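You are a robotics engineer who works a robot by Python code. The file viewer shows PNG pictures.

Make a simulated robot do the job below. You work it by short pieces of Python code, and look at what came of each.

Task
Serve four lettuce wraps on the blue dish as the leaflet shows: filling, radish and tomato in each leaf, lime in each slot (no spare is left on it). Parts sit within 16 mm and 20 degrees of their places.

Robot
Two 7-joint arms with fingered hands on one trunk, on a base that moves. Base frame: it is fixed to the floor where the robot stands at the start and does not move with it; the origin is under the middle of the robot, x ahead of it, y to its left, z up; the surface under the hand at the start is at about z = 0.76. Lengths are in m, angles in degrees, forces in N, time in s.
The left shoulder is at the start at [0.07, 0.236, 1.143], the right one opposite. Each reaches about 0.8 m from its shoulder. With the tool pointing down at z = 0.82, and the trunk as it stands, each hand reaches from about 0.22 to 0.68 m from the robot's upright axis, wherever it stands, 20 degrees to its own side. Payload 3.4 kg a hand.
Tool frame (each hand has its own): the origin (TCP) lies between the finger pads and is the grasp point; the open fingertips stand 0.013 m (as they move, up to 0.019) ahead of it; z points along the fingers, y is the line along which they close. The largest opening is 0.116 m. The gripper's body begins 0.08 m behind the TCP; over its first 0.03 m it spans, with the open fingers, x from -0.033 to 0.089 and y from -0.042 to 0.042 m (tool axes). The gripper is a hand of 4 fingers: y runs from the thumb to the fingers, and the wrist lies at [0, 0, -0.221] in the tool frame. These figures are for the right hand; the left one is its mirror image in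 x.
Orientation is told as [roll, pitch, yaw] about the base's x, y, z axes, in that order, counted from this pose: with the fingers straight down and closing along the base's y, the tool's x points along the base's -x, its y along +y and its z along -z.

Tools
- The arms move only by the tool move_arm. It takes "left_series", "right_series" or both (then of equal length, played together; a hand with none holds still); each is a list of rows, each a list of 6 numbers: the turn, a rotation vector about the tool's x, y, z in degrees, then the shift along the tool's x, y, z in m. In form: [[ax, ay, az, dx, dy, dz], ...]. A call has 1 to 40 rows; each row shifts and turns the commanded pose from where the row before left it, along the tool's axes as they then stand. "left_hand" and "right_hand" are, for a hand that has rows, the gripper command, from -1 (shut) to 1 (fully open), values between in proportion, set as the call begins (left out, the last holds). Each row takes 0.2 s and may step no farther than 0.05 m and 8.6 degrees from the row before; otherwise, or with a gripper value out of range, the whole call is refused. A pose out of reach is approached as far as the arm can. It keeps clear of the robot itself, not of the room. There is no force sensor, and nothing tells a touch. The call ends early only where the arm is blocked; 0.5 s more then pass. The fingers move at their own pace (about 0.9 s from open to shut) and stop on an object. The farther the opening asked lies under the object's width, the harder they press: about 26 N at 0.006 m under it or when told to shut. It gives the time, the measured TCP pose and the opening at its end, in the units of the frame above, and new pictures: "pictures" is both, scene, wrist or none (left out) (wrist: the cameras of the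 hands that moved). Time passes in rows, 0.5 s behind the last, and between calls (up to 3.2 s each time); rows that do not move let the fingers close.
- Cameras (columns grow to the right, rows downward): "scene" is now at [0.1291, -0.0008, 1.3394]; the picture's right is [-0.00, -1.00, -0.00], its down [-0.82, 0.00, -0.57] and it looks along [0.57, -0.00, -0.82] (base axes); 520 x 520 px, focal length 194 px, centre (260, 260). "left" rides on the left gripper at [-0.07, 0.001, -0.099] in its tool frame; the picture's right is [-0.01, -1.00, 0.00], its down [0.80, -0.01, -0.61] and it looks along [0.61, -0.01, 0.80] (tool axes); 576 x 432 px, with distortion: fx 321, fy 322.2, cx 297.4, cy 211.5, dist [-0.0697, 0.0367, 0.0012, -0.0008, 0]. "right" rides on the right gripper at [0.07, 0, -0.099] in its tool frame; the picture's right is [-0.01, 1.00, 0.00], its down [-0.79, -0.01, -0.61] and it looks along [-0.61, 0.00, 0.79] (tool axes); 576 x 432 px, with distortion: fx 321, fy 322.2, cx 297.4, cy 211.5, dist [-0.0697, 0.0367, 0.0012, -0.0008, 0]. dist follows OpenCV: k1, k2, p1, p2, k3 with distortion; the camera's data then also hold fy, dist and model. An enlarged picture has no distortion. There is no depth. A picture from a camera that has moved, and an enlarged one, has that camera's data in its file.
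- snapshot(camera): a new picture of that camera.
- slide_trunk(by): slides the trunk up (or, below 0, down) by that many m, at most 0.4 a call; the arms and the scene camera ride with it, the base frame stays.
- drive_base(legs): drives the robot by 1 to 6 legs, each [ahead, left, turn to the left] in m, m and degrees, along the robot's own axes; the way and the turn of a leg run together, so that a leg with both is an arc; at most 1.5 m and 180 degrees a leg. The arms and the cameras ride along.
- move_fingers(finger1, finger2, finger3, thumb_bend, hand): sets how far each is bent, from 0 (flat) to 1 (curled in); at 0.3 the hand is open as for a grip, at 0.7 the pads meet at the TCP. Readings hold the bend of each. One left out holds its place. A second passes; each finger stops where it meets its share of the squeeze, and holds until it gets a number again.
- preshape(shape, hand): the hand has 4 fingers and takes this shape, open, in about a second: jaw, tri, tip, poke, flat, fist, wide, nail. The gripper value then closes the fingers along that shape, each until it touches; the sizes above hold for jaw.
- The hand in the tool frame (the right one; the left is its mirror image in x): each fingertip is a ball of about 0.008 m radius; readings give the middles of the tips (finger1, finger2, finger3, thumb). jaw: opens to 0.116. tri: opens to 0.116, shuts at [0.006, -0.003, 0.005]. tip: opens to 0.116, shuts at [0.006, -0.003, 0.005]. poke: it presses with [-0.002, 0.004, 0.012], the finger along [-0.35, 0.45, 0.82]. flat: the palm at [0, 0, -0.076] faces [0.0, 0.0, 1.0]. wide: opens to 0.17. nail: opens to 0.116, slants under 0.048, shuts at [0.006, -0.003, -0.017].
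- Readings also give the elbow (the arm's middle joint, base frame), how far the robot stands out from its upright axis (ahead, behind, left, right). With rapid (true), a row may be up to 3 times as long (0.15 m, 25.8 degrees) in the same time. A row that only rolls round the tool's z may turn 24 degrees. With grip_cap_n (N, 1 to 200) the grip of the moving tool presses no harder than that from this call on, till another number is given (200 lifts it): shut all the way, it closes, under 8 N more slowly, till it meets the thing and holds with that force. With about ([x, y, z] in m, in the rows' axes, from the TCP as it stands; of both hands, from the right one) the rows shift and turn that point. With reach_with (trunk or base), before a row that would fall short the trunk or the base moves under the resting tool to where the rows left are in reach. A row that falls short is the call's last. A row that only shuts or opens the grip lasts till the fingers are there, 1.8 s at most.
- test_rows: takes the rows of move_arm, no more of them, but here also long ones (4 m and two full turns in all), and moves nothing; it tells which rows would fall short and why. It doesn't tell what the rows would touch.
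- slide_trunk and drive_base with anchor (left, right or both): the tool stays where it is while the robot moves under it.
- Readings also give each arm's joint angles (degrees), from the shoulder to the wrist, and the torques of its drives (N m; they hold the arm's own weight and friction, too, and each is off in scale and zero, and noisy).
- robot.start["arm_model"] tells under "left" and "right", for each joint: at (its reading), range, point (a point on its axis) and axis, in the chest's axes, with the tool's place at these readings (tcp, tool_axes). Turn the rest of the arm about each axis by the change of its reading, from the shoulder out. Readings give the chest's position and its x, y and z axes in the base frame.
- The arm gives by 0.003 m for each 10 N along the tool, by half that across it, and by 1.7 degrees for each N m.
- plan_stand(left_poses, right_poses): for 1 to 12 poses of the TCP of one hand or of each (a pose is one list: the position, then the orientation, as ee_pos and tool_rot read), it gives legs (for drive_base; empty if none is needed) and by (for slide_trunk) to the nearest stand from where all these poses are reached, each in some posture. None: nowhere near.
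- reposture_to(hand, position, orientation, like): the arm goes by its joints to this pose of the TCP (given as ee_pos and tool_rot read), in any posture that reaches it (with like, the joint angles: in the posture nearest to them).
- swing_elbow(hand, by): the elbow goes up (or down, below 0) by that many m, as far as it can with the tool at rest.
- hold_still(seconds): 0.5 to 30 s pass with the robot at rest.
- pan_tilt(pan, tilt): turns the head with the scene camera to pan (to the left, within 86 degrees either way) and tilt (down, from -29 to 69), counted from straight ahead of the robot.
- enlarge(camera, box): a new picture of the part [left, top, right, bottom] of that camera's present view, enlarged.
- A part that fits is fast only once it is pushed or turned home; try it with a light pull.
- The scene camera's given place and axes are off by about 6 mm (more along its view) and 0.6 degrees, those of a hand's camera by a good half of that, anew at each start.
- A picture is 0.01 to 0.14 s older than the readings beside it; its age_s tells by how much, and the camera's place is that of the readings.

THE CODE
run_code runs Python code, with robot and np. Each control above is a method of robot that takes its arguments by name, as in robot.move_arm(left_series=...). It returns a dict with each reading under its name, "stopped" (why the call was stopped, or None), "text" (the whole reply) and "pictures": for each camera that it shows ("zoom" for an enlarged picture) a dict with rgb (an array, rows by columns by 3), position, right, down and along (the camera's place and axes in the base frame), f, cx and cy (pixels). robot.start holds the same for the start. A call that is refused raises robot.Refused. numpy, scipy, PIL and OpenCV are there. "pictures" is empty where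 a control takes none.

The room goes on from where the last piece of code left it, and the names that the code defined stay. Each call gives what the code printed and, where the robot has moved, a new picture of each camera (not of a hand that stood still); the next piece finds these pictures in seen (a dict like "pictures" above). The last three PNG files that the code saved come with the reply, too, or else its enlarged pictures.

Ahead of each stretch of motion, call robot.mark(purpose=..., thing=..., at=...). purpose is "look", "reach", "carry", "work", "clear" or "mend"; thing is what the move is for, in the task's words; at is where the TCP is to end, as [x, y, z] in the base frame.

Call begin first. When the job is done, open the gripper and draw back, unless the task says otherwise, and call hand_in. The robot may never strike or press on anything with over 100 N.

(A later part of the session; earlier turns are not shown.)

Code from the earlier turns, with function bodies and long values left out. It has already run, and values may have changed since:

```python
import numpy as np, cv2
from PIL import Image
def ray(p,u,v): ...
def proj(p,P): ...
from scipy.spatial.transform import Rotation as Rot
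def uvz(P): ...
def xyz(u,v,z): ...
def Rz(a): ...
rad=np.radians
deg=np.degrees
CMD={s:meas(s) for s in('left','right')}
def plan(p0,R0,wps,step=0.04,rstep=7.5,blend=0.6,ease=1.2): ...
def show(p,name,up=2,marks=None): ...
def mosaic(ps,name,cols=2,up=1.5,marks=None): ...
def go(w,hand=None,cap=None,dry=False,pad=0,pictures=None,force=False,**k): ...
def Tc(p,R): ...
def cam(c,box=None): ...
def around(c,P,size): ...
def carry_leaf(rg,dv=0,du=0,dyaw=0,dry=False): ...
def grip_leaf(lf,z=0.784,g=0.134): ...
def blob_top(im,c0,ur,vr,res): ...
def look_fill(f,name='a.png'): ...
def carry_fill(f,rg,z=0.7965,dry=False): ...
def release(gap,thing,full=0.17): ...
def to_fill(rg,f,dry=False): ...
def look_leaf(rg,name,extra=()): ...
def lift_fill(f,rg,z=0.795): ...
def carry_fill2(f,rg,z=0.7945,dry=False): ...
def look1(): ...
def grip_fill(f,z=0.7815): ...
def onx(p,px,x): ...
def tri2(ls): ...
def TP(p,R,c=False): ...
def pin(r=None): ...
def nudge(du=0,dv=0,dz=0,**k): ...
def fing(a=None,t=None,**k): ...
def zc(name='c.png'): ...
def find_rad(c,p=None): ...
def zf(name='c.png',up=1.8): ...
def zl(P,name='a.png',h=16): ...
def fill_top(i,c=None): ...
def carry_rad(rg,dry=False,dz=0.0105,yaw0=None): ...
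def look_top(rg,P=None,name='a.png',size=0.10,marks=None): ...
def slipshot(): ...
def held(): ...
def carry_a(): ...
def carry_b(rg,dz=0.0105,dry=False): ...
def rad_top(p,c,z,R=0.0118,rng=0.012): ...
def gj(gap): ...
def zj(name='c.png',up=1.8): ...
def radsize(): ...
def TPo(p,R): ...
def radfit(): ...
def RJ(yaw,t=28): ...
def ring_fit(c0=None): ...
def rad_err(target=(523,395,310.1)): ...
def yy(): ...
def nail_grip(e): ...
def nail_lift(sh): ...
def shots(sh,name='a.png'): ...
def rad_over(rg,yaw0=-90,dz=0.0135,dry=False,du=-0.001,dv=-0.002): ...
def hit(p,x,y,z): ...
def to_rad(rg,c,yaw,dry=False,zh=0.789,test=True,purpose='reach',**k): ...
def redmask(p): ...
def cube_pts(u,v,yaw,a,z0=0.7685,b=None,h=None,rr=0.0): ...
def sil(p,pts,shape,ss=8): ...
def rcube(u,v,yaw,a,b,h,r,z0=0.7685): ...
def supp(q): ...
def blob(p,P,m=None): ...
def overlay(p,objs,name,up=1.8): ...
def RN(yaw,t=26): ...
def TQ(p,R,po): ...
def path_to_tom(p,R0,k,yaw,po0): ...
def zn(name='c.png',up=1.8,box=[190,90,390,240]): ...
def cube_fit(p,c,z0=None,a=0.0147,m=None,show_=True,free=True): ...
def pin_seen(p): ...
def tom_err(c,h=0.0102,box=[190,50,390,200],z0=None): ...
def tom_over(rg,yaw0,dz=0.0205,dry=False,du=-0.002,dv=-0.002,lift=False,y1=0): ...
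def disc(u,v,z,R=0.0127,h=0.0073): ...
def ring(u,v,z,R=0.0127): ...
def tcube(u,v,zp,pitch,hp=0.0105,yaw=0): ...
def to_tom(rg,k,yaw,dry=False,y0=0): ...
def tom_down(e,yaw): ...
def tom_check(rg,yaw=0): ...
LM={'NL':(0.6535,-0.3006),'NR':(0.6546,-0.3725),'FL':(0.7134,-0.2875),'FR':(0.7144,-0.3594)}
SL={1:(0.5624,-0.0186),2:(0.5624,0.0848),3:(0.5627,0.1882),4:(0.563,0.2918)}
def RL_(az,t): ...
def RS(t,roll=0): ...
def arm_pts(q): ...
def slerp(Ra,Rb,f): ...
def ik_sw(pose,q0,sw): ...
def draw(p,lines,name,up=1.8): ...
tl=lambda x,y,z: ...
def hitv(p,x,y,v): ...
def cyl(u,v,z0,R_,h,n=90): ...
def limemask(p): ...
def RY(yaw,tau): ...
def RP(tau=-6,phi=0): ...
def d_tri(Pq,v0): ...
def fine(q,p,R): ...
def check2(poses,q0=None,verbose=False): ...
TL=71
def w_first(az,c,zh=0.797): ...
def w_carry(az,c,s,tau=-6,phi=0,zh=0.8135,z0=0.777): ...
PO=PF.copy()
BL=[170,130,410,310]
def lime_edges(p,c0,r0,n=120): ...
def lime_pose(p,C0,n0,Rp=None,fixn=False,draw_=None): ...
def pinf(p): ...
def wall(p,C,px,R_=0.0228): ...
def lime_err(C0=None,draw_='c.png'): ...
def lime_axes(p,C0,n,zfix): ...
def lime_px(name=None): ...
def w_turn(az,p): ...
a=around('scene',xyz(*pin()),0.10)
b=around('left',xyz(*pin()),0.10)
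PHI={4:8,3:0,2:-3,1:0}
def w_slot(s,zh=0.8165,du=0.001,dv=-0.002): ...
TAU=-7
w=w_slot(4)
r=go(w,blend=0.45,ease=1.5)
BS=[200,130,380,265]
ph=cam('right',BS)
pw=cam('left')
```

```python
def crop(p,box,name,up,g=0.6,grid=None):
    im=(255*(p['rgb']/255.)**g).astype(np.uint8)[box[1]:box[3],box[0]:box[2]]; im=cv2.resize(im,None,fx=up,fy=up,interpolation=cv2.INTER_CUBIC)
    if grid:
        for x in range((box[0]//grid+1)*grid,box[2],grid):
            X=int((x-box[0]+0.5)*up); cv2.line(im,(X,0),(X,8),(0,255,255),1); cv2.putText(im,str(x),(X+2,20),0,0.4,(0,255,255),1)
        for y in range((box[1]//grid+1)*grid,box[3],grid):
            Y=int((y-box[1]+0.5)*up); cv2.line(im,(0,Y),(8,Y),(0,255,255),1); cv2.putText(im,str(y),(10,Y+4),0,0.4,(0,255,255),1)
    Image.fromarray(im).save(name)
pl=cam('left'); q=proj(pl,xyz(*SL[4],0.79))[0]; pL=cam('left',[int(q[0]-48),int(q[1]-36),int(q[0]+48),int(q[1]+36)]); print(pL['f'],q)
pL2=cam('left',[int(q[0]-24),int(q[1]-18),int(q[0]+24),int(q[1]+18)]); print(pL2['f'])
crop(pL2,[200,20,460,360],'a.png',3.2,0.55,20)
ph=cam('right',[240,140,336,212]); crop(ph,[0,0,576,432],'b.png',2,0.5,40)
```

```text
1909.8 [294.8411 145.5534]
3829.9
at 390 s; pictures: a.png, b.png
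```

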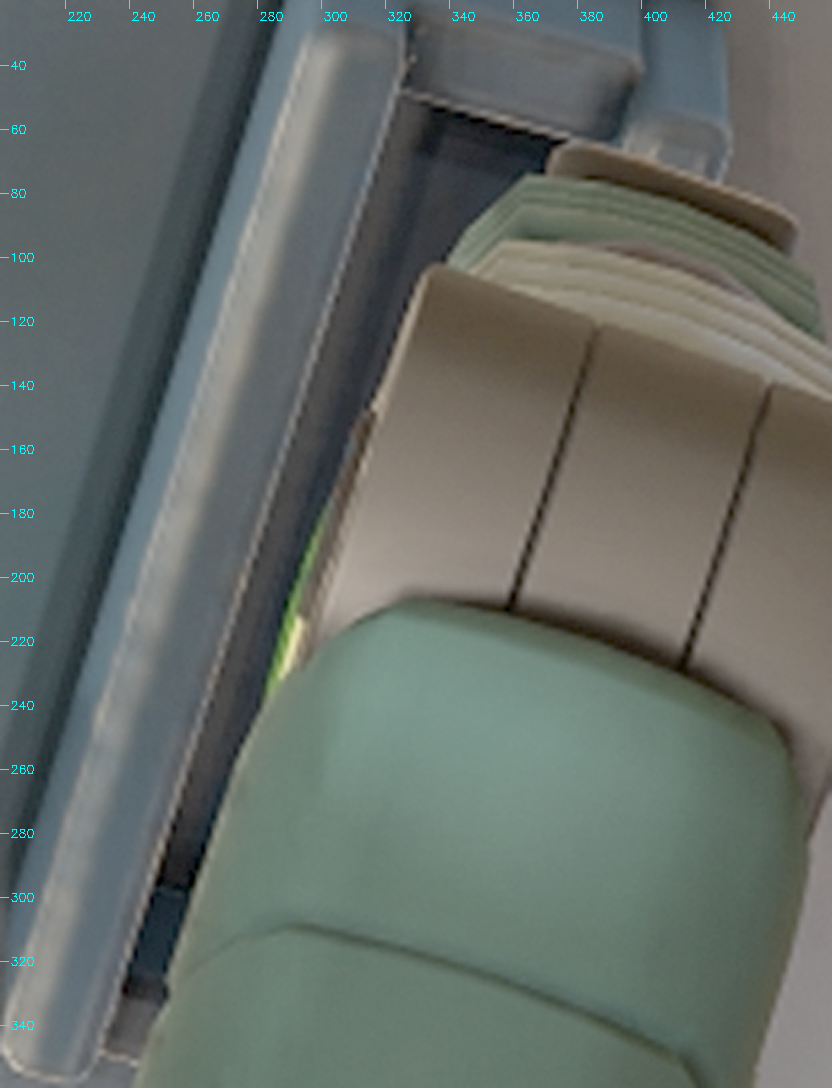

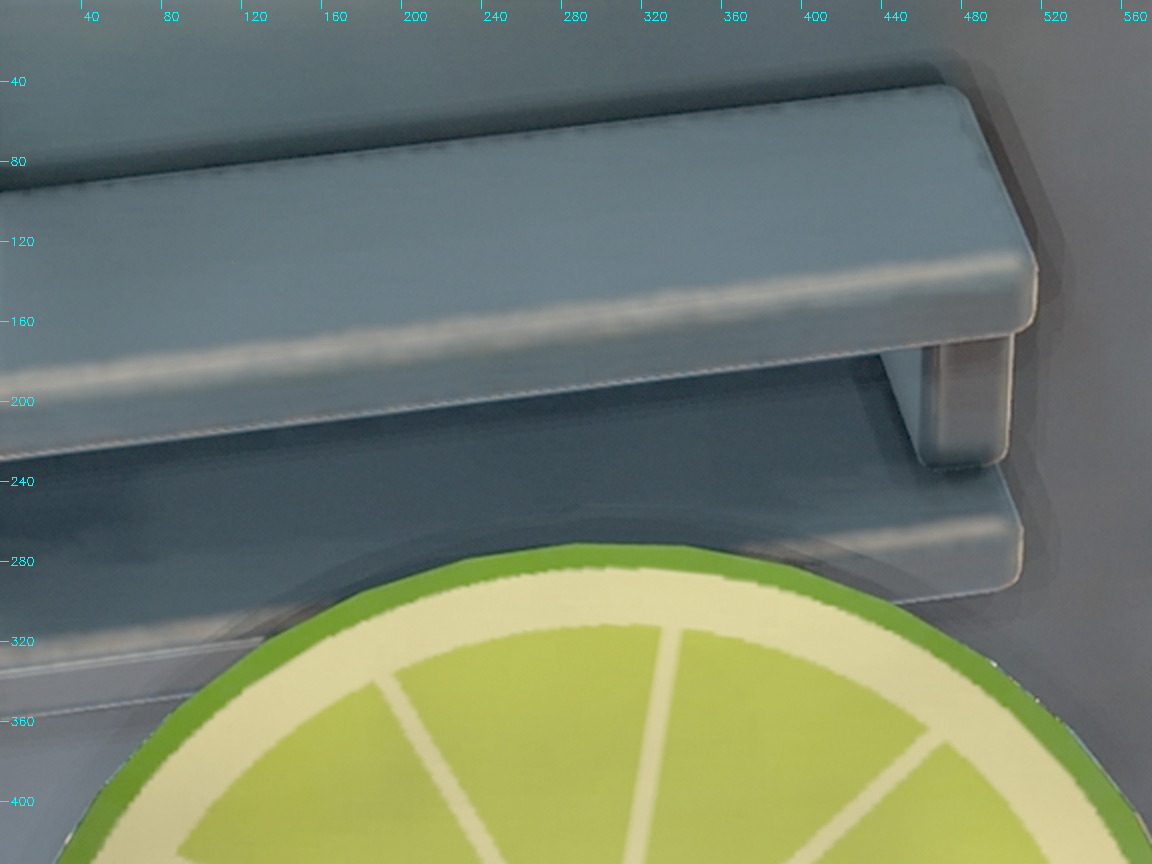

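```python
ph=cam('right',BS); o,d=ray(ph,520/1.8,565/1.8); hub=o+d*0.1323/(d@ph['along']); print('hub',uvz(hub))
for zz in (0.783,0.785,0.787):
    c4=[hit(ph,x/1.8,y/1.8,zz) for x,y in ((148,268),(726,195),(176,393),(720,322))]; print(zz,np.round(np.mean(c4,0),4),'len',np.round([c4[1][1]-c4[0][1],c4[3][1]-c4[2][1]],4),'yaw',np.round(deg((c4[1][0]-c4[0][0])/0.048),2),'sep',np.round(c4[2][0]-c4[0][0],4))
pl3=around('left',xyz(*SL[4],0.785),0.05)
print([np.round(hit(pL2,x,y,0.7845),4) for x,y in ((310,27),(213,356))])
```

```text
hub [0.5614 0.291  0.8174]
0.783 [0.5635 0.2903 0.783 ] len [0.0488 0.0488] yaw -0.22 sep 0.0137
0.785 [0.5619 0.2901 0.785 ] len [0.048 0.048] yaw -0.22 sep 0.0135
0.787 [0.5603 0.29   0.787 ] len [0.0472 0.0473] yaw -0.21 sep 0.0133
[array([0.5576, 0.3159, 0.7845]), array([0.558 , 0.2677, 0.7845])]
at 390 s; pictures: 1247_zoom.png, 1249_zoom.png
```

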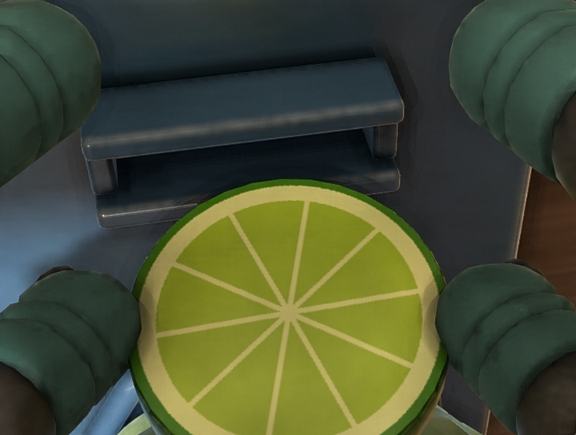

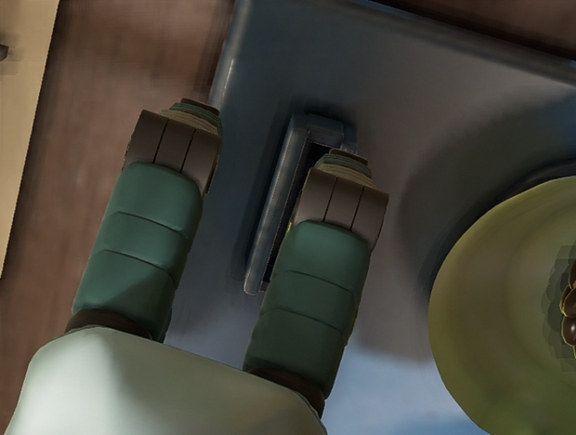

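```python
def RP(tau=-6,phi=0):
    R_=Rot.from_rotvec([rad(phi),0,0]).as_matrix()@RY(0,tau); n=R_@np.array([np.sin(rad(TL)),0,-np.cos(rad(TL))]); return Rz(-np.arctan2(-n[1],-n[0]))@R_
def cpin(): P,R=CMD['right']; return uvz(P+R@PO)
def slot_views(s):
    pl=cam('left'); q=proj(pl,xyz(*SL[s],0.79))[0]; pL2=cam('left',[int(q[0]-24),int(q[1]-18),int(q[0]+24),int(q[1]+18)]); crop(pL2,[170,20,430,360],'a.png',3.0,0.55,20)
    ph=cam('right',BS); crop(ph,[0,0,576,432],'b.png',1.8,0.55,40); return pL2,ph
q=cpin()+[-0.0002,-0.0007,-0.0065]
w=[(*TP(q,RP(TAU,10)),0.003)]; check2(plan(*CMD['right'],w,ease=0.6))
r=go(w,ease=0.6); print(pin(),r['right_joint torques']); pL2,ph=slot_views(4)
```

```text
rows 4 leaflet 14(r3) brace 10(r3) floor 110(r3) shelf 126 margin 49 maxdq 1 [ 66.  35. -98.  92.  59. -62.  12.] sw 89
rows 4 min leaflet 22 mm (row 3), shelf 128 mm (row 0), joint margin 49; end swivel 89 [ 66.  35. -98.  92.  59. -62.  12.]
t 391.7 stopped None | tcp uvz [0.5443 0.2907 0.812 ] rpy [10.1, -6.6, 3.3] gap 0.0379 q [66.5, 34.6, -97.3, 92.5, 59.4, -62.2, 12.5] elbow [ 0.5138 -0.032   1.1397] chest [0.0609, 0.1287, 1.2398]
   cmd-meas mm [ 0.1 -1.3  0.2] deg [-0.01 -0.29  0.36]
   swivel 88
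[0.5637 0.2903 0.8097] [8.06, -0.33, 4.99, 0.97, -0.06, 0.04, -0.05]
at 392 s; pictures: scene, right, a.png, b.png
```

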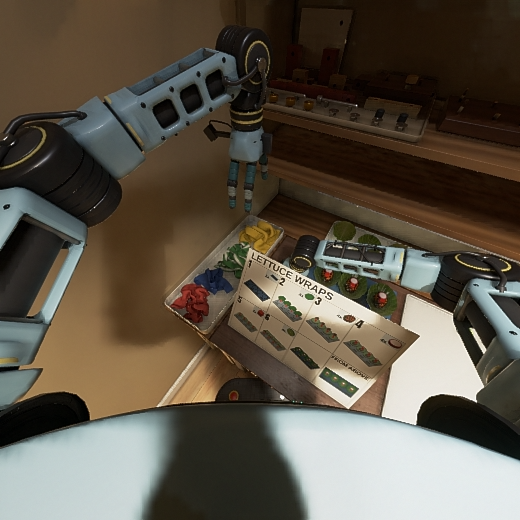

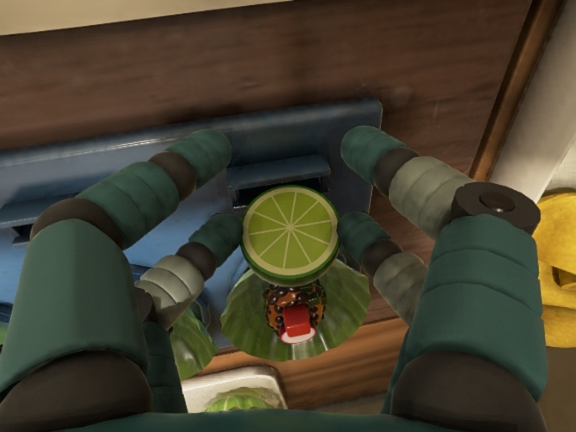

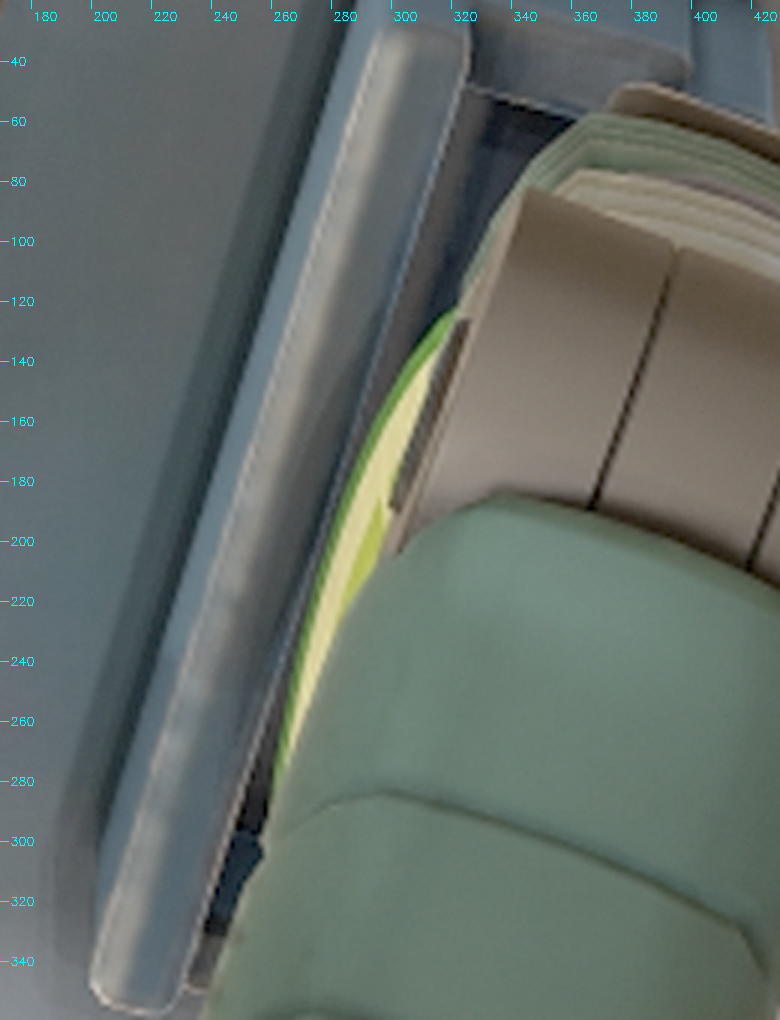

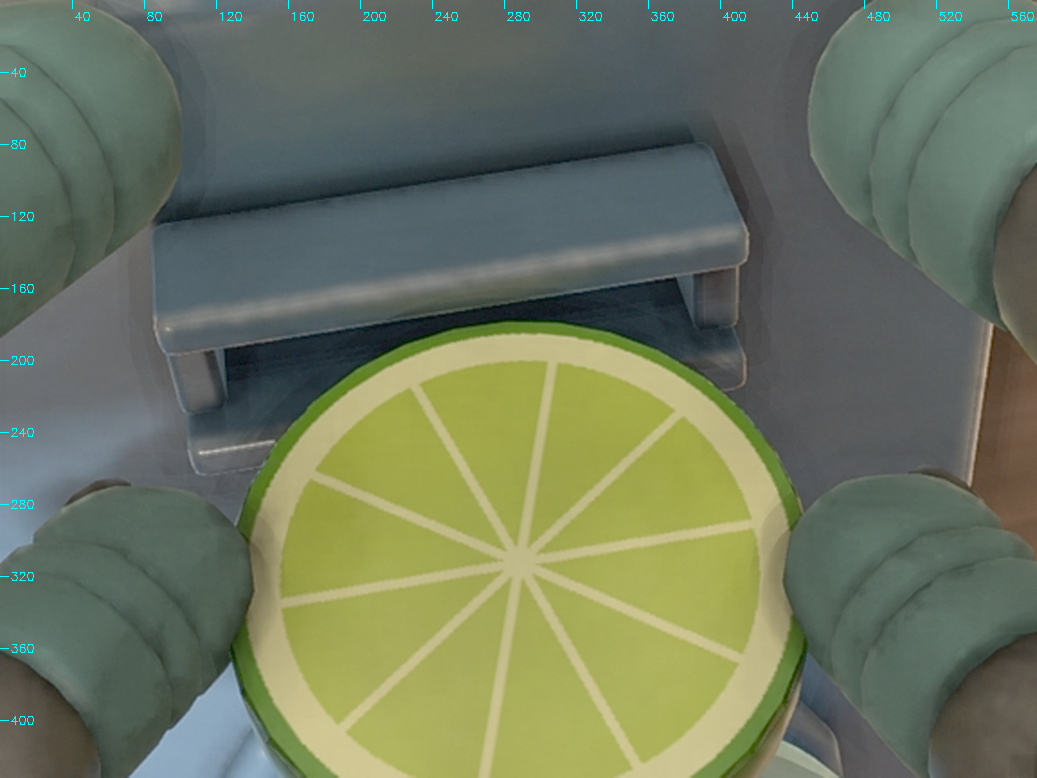

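```python
q=cpin(); Rp=RP(TAU,10)
w=[(*TP(q+[0.0008,0,-0.0006],Rp),0.001),(*TP(q+[0.0008,0,-0.004],Rp),0.002),(*TP(q+[0.0005,0,-0.008],Rp),0.0025)]; check2(plan(*CMD['right'],w,ease=0.3,blend=0.1))
r=go(w,ease=0.3,blend=0.1); print(pin(),r['right_joint torques']); pL2,ph=slot_views(4)
```

```text
rows 5 leaflet 14(r4) brace 10(r4) floor 102(r4) shelf 126 margin 49 maxdq 0 [ 66.  34. -98.  91.  59. -61.  12.] sw 89
rows 5 min leaflet 23 mm (row 4), shelf 129 mm (row 0), joint margin 49; end swivel 89 [ 66.  34. -98.  91.  59. -61.  12.]
t 393.3 stopped None | tcp uvz [0.5463 0.2914 0.8053] rpy [10.1, -6.6, 3.3] gap 0.038 q [65.8, 34.2, -97.5, 91.2, 59.1, -61.3, 12.0] elbow [ 0.5123 -0.0303  1.1388] chest [0.0604, 0.1286, 1.2398]
   cmd-meas mm [-1.4 -2.  -1.1] deg [-0.01 -0.29  0.36]
   swivel 89
[0.5657 0.291  0.803 ] [7.57, 1.16, 4.19, 0.54, -0.47, -0.09, -0.07]
at 394 s; pictures: scene, right, a.png, b.png
```

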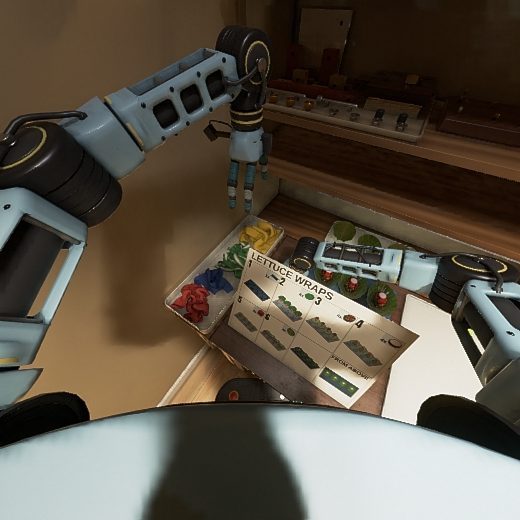

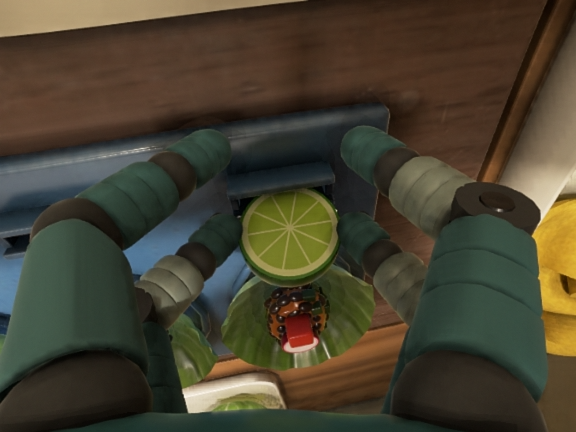

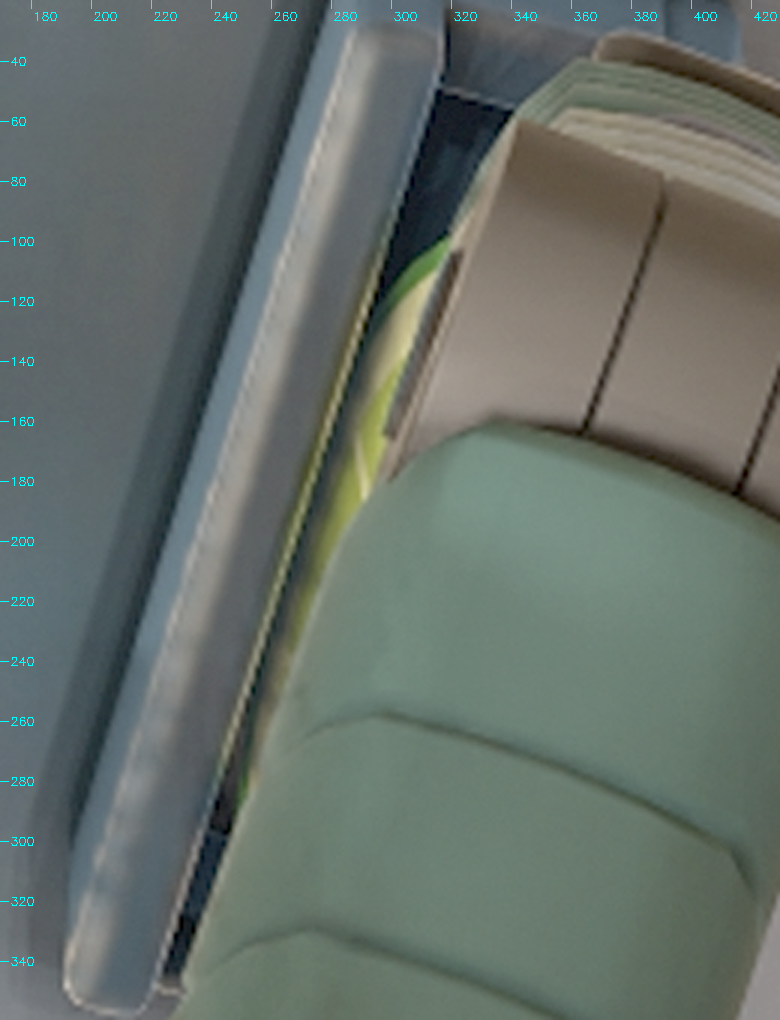

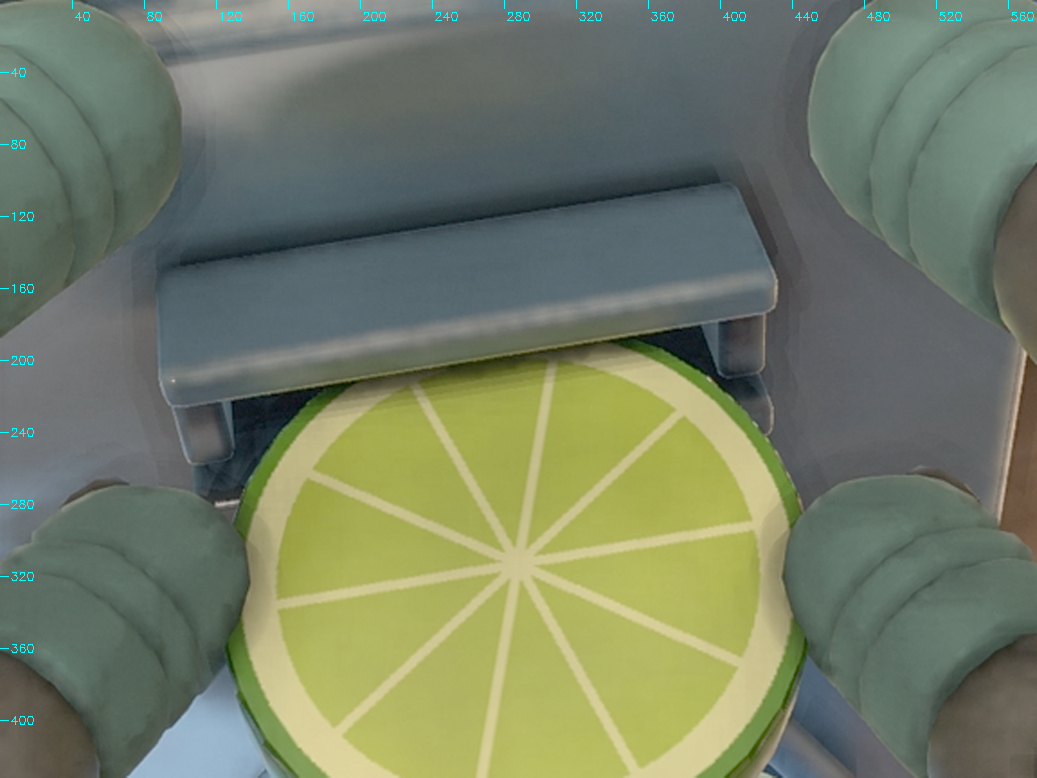

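```python
r=release(0.054,'lime slice',0.116); print(pin(),r['right_fingertips']); pL2,ph=slot_views(4); pz=zn(box=BL)
```

```text
rows 1 min leaflet 23 mm (row 0), shelf 130 mm (row 0), joint margin 49; end swivel 89 [ 66.  34. -98.  91.  59. -61.  12.]
t 394.8 stopped None | tcp uvz [0.5469 0.2916 0.8046] rpy [10.1, -6.6, 3.3] gap 0.0527 q [65.7, 34.2, -97.5, 91.1, 59.1, -61.2, 11.9] elbow [ 0.5123 -0.0303  1.1388] chest [0.0609, 0.1287, 1.2398]
   cmd-meas mm [-2.  -2.2 -0.4] deg [-0.01 -0.29  0.36]
   swivel 89
[0.5663 0.2912 0.8023] [[0.0195, 0.035, 0.0046], [-0.0192, 0.0329, 0.0044], [-0.019, -0.0341, 0.0041], [0.0182, -0.0353, 0.0051]]
at 395 s; pictures: scene, right, a.png, b.png, c.png
```

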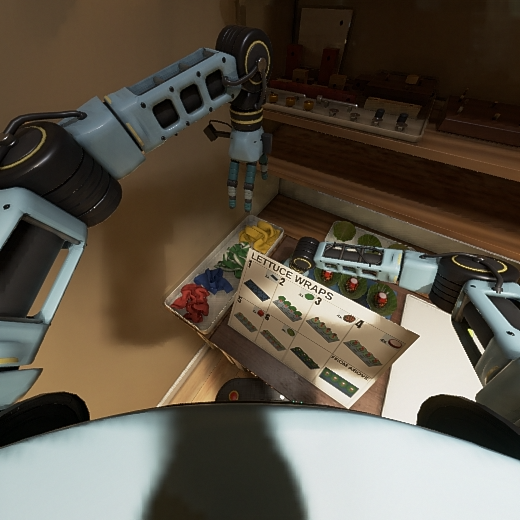

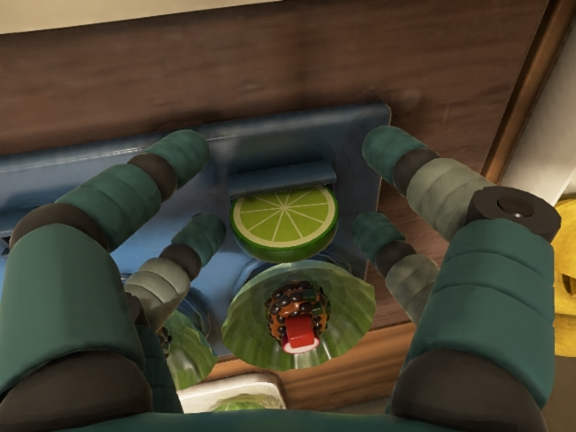

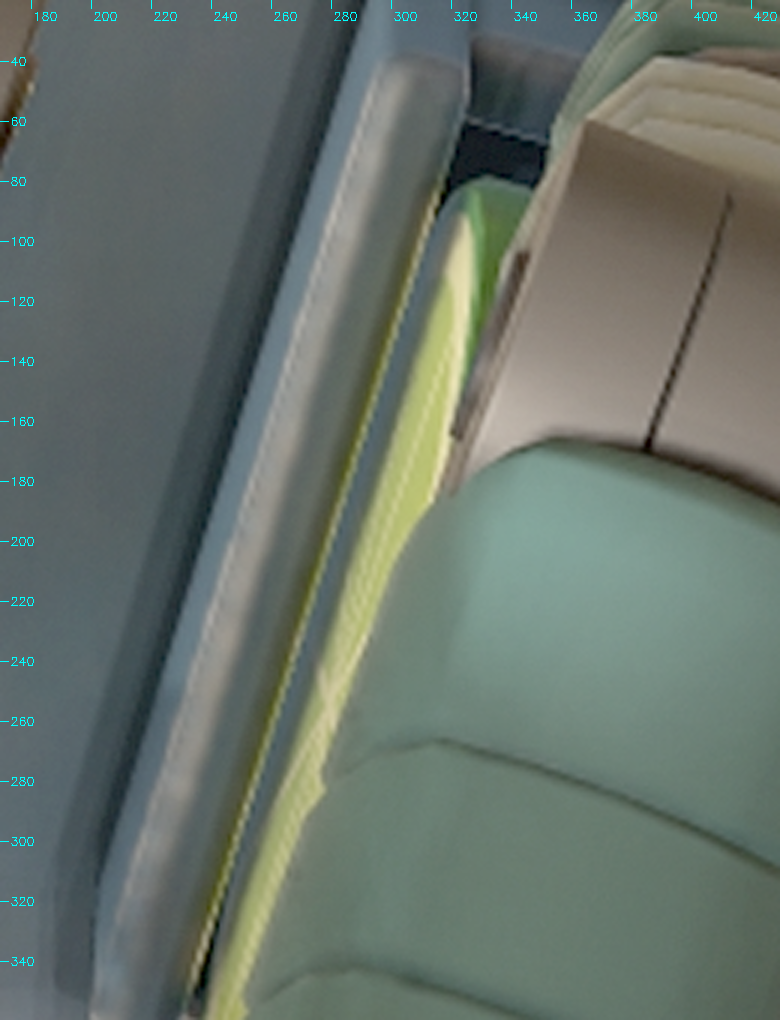

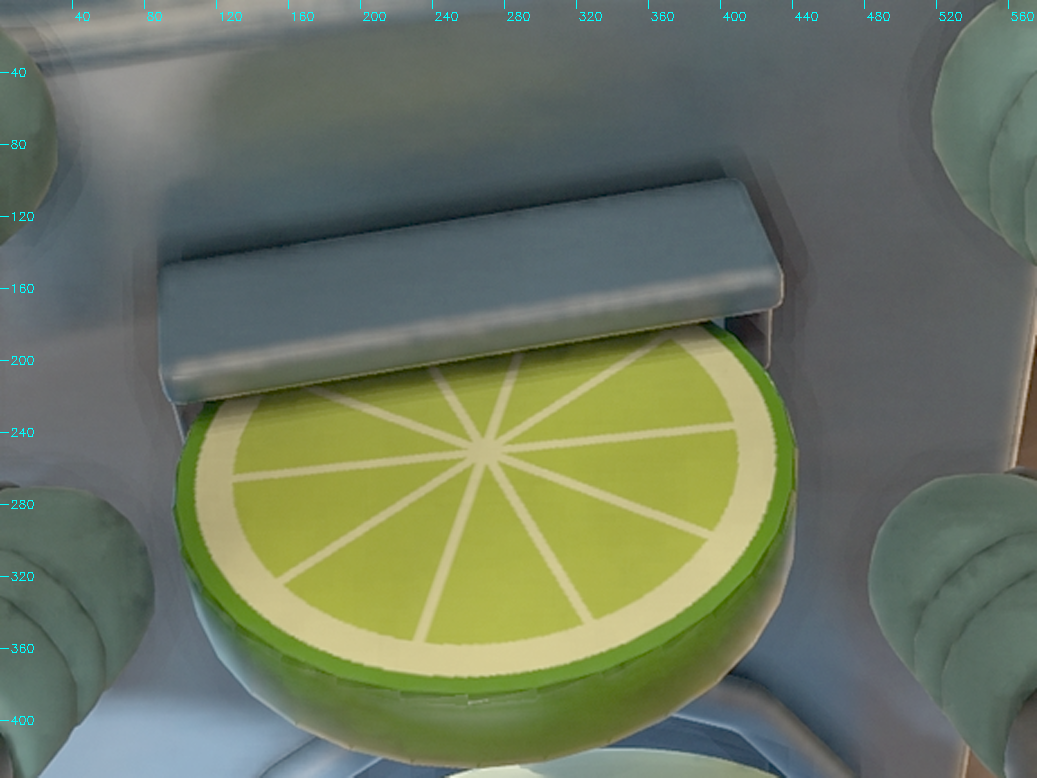

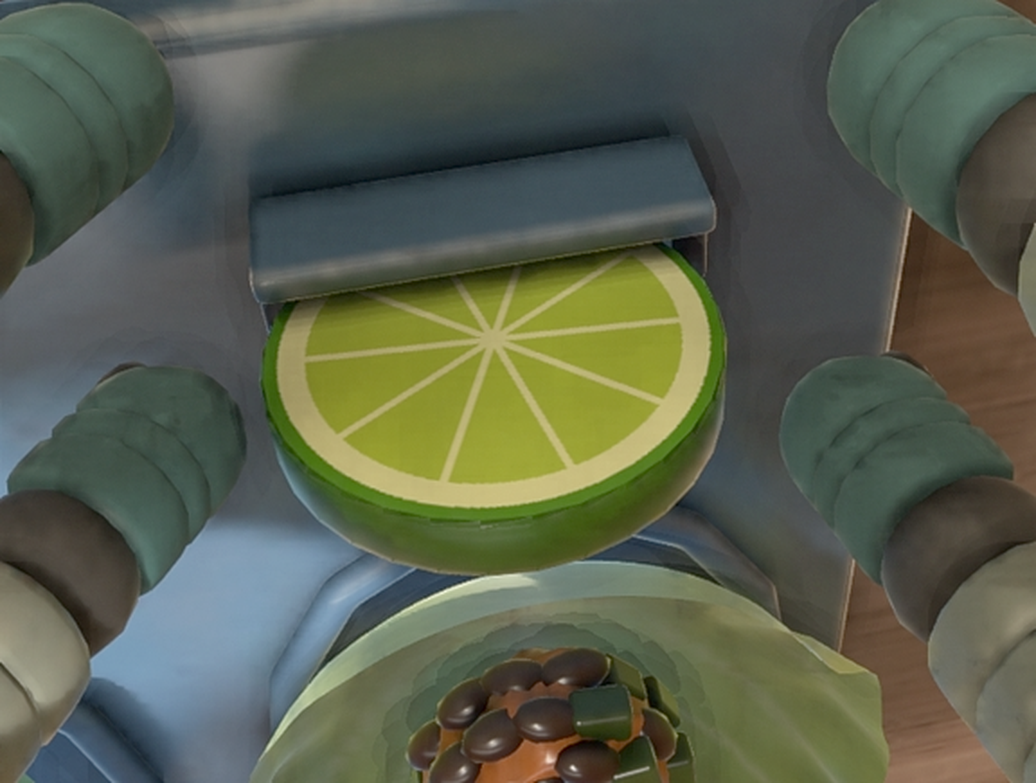

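```python
pz=cam('right',BL); o,d=ray(pz,492/1.8,339/1.8); C0=o+d*0.134/(d@pz['along']); C,n,info=lime_pose(pz,C0,xyz(-1,0,0.0)); print(uvz(C),uvz(n),info)
def w_back(s,az,c,zh=0.795):
    p=cpin(); u,v=SL[s]; R0=RY(0,0); R1=RY(az+180,TL); f=lambda x: slerp(R0,R1,x)
    w=[(*TP((p[0]+0.001,p[1],0.825),RP(TAU*0.9,PHI[s])),0.014),(*TP((p[0]+0.006,p[1]-0.002,0.843),RP(TAU*0.5,PHI[s]*0.8)),0.02)]
    if s>1: w+=[TP((0.578,v-0.05,0.846),RP(0,PHI[s]*0.5)),TP((0.588,-0.07,0.846),f(0.02))]
    else: w+=[TP((0.585,-0.07,0.846),f(0.02))]
    w+=[TP((0.605,-0.17,0.845),f(0.25)),TP((c[0]-0.015,c[1]+0.025,0.83),f(0.85)),(*TP((*c,zh),R1),0.025)]
    return w
for az in (-45,-35): check2(plan(*CMD['right'],w_back(4,az,LM['NR']),rstep=8.2,blend=0.45,step=0.045))
```

```text
[0.5565 0.2896 0.7958] [-0.9999  0.0021 -0.0103] (20, 0.015)
rows 30 leaflet 15(r0) brace 11(r0) floor 23(r29) shelf 41 margin 26 maxdq 8 [  44.   81. -121.   83.   -3.  -70. -104.] sw 159
rows 31 leaflet 15(r0) brace 11(r0) floor 23(r30) shelf 50 margin 25 maxdq 8 [  40.   83. -122.   83.  -15.  -67.  -98.] sw 167
at 395 s; pictures: 1269_zoom.png
```

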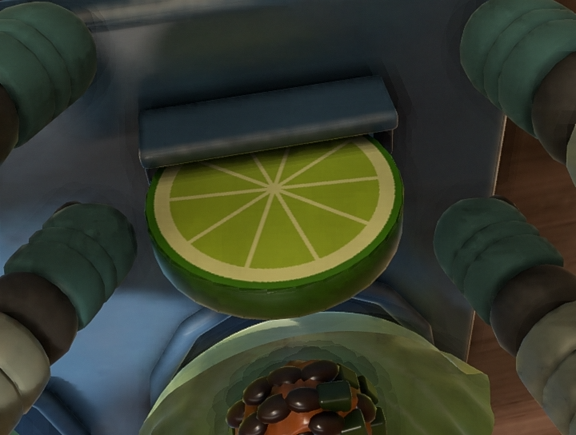

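```python
AZ=-38; c=LM['NR']
w=w_back(4,AZ,(c[0]+0.001,c[1]-0.001),0.792)
robot.mark(purpose='reach',thing='lime slice',at=list(TP((*c,0.774),RY(AZ+180,TL))[0]))
r=go(w,rstep=8.2,blend=0.45,step=0.045); print(pin(), r['right_fingertips'],r['right_joint torques'])
e,C=lime_err(xyz(c[0]-0.003,c[1]+0.001,0.775)); a=around('left',xyz(*SL[4],0.79),0.12); show(a,'a.png',1.6)
```

```text
rows 31 min leaflet 24 mm (row 0), shelf 64 mm (row 15), joint margin 25; end swivel 165 [  41.   82. -122.   83.  -11.  -68. -100.]
t 401.8 stopped None | tcp uvz [ 0.6557 -0.3704  0.8107] rpy [-0.2, 70.9, 148.6] gap 0.0536 q [42.5, 82.1, -123.1, 83.9, -11.1, -68.7, -99.7] elbow [ 0.4318 -0.2482  1.1828] chest [0.0607, 0.1267, 1.2399]
   cmd-meas mm [ 1.4 -4.3  0.8] deg [-0.11 -0.05  0.21]
   swivel 165
[ 0.6542 -0.3692  0.7912] [[0.0195, 0.035, 0.0046], [-0.0193, 0.0341, 0.0056], [-0.0188, -0.0343, 0.0049], [0.0182, -0.0353, 0.0051]] [2.21, 9.53, 1.44, -1.06, -0.05, -0.7, -0.11]
lime top [ 0.6525 -0.3694  0.7748] n [ 0.0018 -0.0026  1.    ] (105, 0.018) top - pin mm [ -0.1  -1.  -16.7]
at 402 s; pictures: scene, right, c.png, a.png
```

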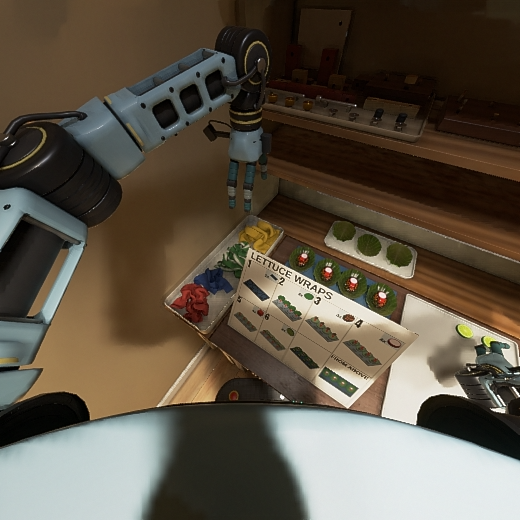

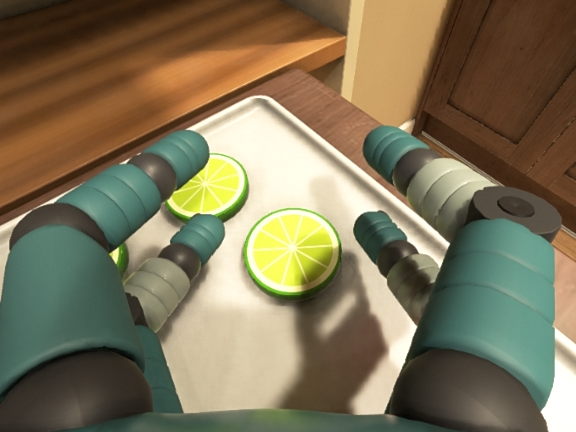

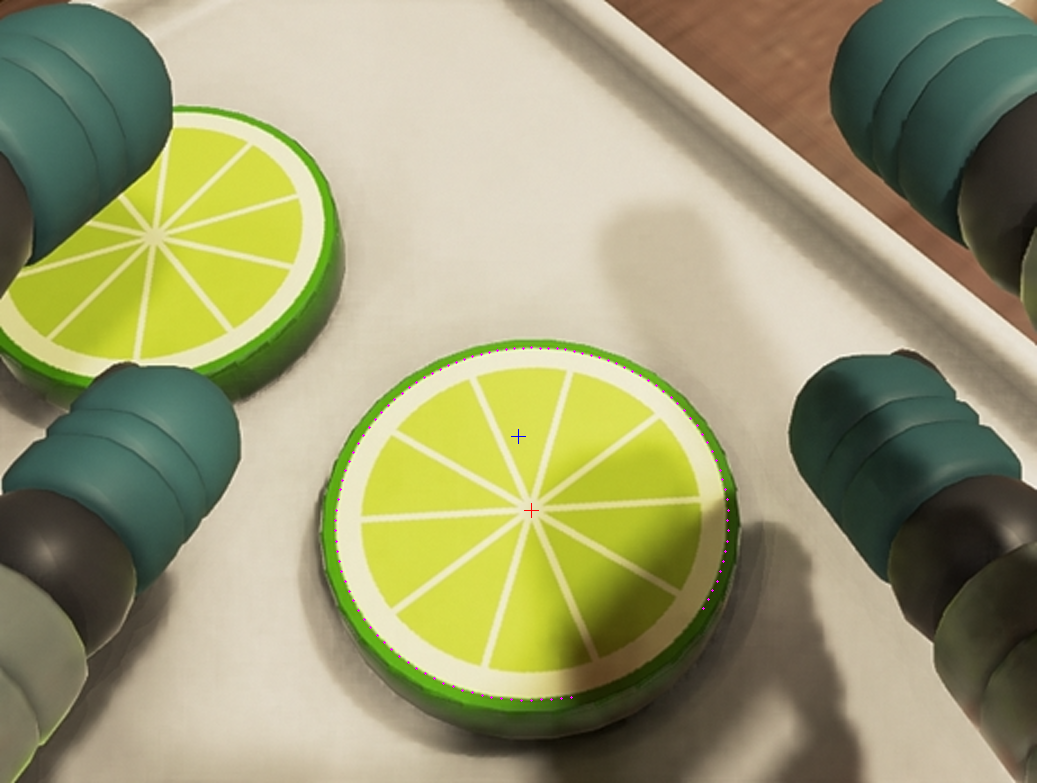

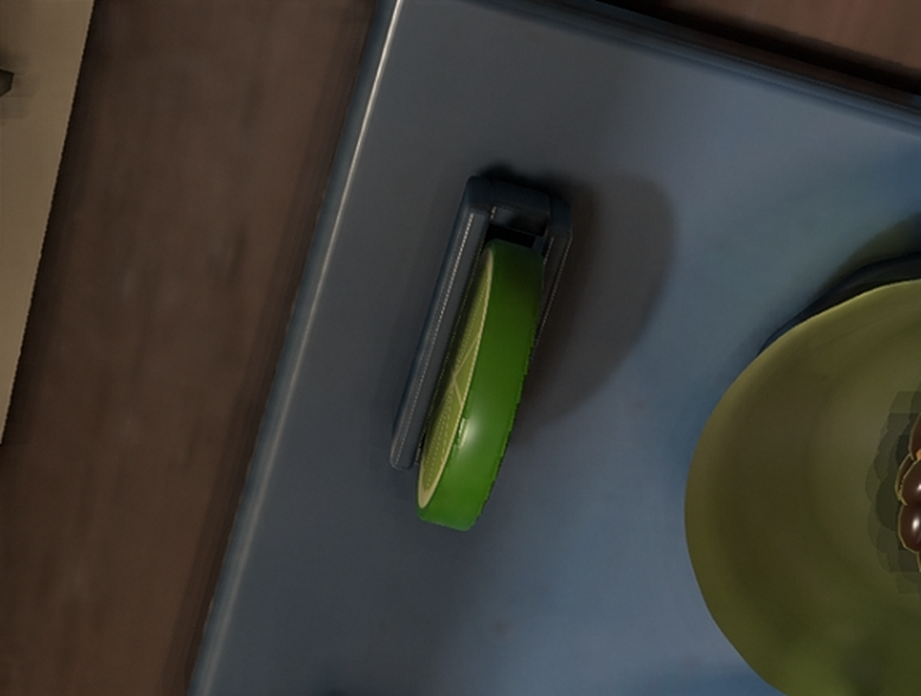

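```python
P,R=CMD['right']
r=go([(P+e+xyz(-0.0012,0.0012,0.0006),R,0.006)],ease=0.7); print(pin(),r['right_joint torques']); e,C=lime_err(C)
```

```text
rows 4 min leaflet 169 mm (row 3), shelf 167 mm (row 0), joint margin 23; end swivel 168 [  41.   78. -124.   79.  -10.  -68.  -97.]
t 403.3 stopped None | tcp uvz [ 0.6527 -0.3717  0.7943] rpy [-0.3, 70.7, 148.4] gap 0.0536 q [40.1, 78.2, -123.6, 79.8, -9.8, -68.5, -97.0] elbow [ 0.4386 -0.241   1.1686] chest [0.0608, 0.1267, 1.2399]
   cmd-meas mm [ 3.1 -2.7  1. ] deg [-0.24 -0.21  0.32]
   swivel 169
[ 0.6512 -0.3705  0.7748] [2.1, 9.95, 0.75, -1.39, -0.07, -0.67, -0.08]
lime top [ 0.6522 -0.3703  0.7758] n [-0.0004  0.0005  1.    ] (120, 0.017) top - pin mm [ 2.3 -0.4 -0.2]
at 403 s; pictures: scene, right, c.png
```

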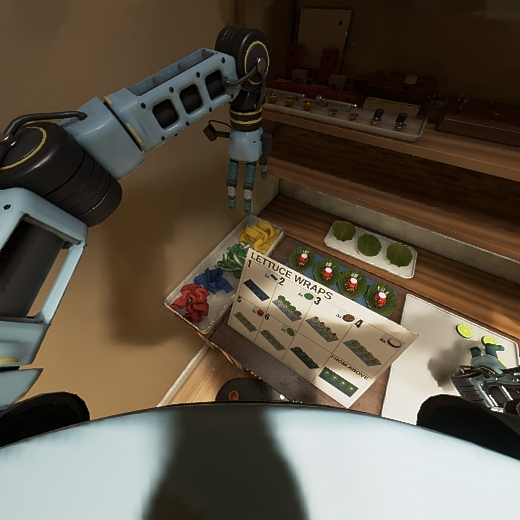

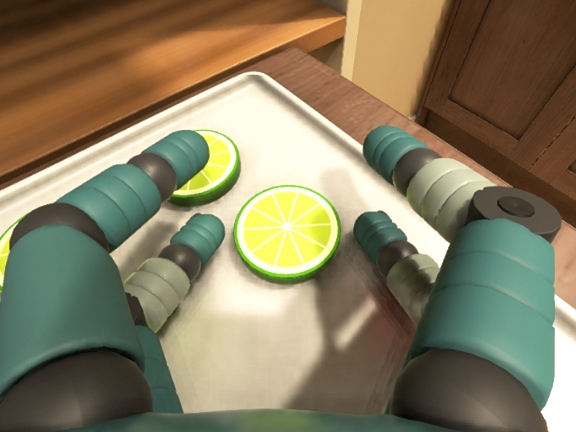

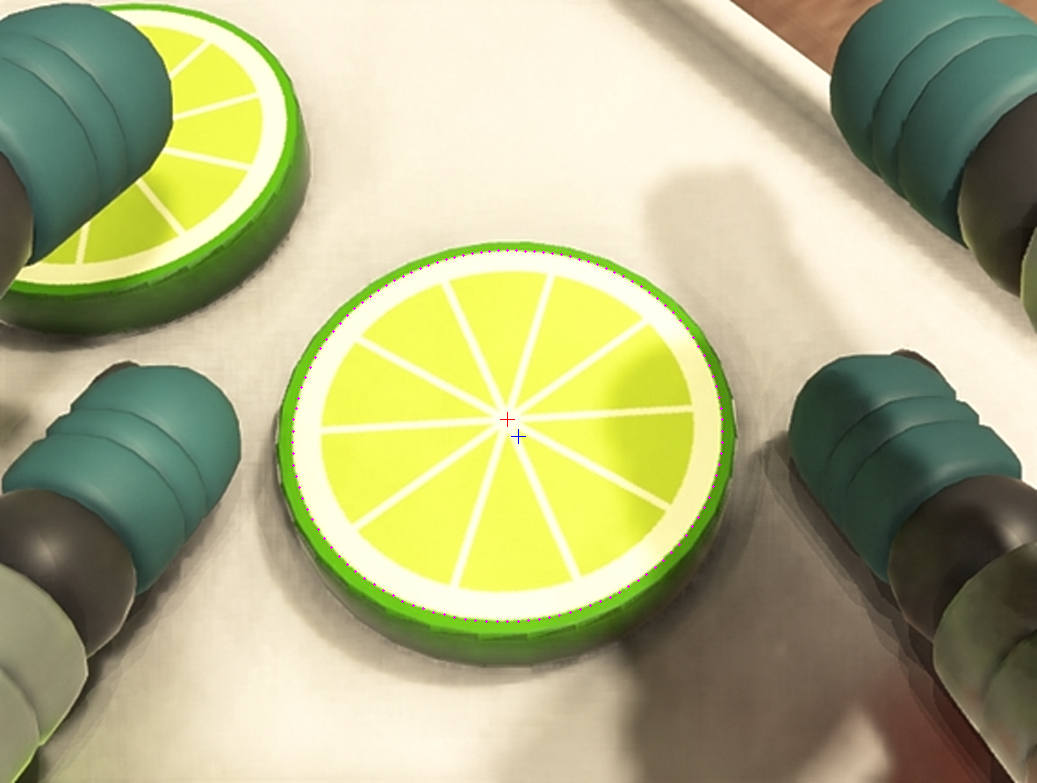

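```python
def lime_seat(e):
    P,R=CMD['right']; d=xyz(np.cos(rad(AZ)),np.sin(rad(AZ)),0); h=np.array([e[0],e[1],0])-0.0008*d
    r=go([(P+h+xyz(0,0,min(e[2]+0.0004,0)),R,0.002),(P+h+xyz(0,0,e[2]-0.0029),R,0.002)],ease=0.2,blend=0); print(pin(),r['right_joint torques']); return lime_err(C)
e,C=lime_seat(e)
```

```text
rows 3 min leaflet 167 mm (row 2), shelf 178 mm (row 0), joint margin 23; end swivel 169 [  40.   77. -124.   78.   -9.  -68.  -97.]
t 404.2 stopped None | tcp uvz [ 0.6556 -0.3725  0.7931] rpy [-0.4, 70.9, 148.4] gap 0.0536 q [40.0, 77.7, -123.5, 79.0, -9.6, -68.2, -96.9] elbow [ 0.436  -0.2361  1.1669] chest [0.0608, 0.1267, 1.2399]
   cmd-meas mm [ 1.8 -1.8 -0.9] deg [-0.16 -0.02  0.22]
   swivel 169
[ 0.6542 -0.3713  0.7736] [1.41, 8.29, 0.88, -1.22, 0.01, -0.58, -0.06]
lime top [ 0.6518 -0.3704  0.7764] n [-0.0011  0.0012  1.    ] (120, 0.019) top - pin mm [ 0.2 -0.1  1.2]
at 404 s; pictures: scene, c.png
```

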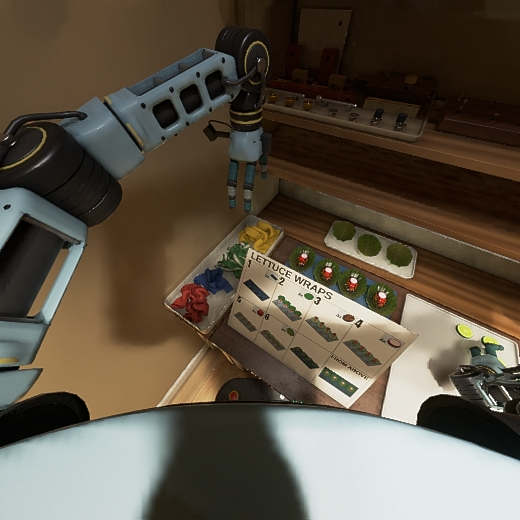

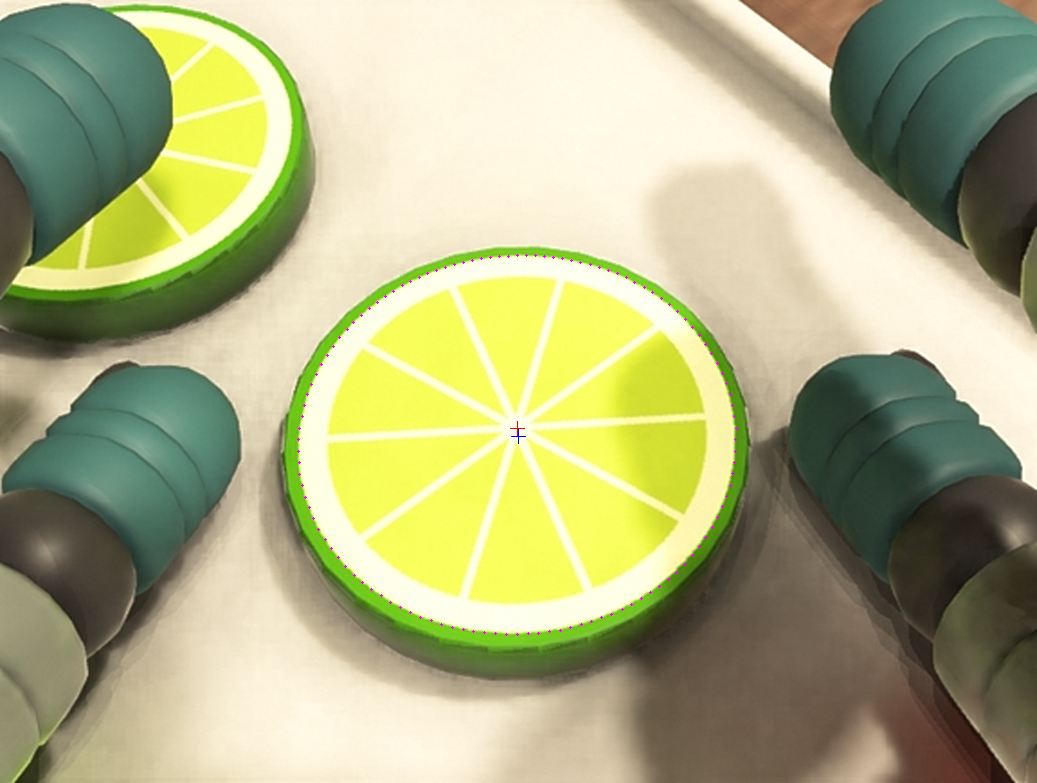

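```python
r=nudge(0,0,-0.0013); print(pin(),r['right_joint torques']); e,C=lime_err(C)
```

```text
rows 1 min leaflet 166 mm (row 0), shelf 182 mm (row 0), joint margin 23; end swivel 169 [  40.   77. -124.   77.   -9.  -67.  -97.]
t 404.6 stopped None | tcp uvz [ 0.6556 -0.3726  0.7929] rpy [-0.2, 70.9, 148.5] gap 0.0536 q [39.9, 77.5, -123.5, 78.7, -9.5, -68.1, -96.8] elbow [ 0.435  -0.239   1.1652] chest [0.0603, 0.1271, 1.2399]
   cmd-meas mm [ 1.8 -1.7 -2. ] deg [-0.11 -0.05  0.31]
   swivel 169
[ 0.6541 -0.3714  0.7734] [1.48, 7.99, 0.51, -1.1, 0.11, -0.19, 0.0]
lime top [ 0.6519 -0.3705  0.7764] n [-0.0008  0.0008  1.    ] (120, 0.021) top - pin mm [0.2 0.1 1.3]
at 405 s; pictures: scene, c.png
```

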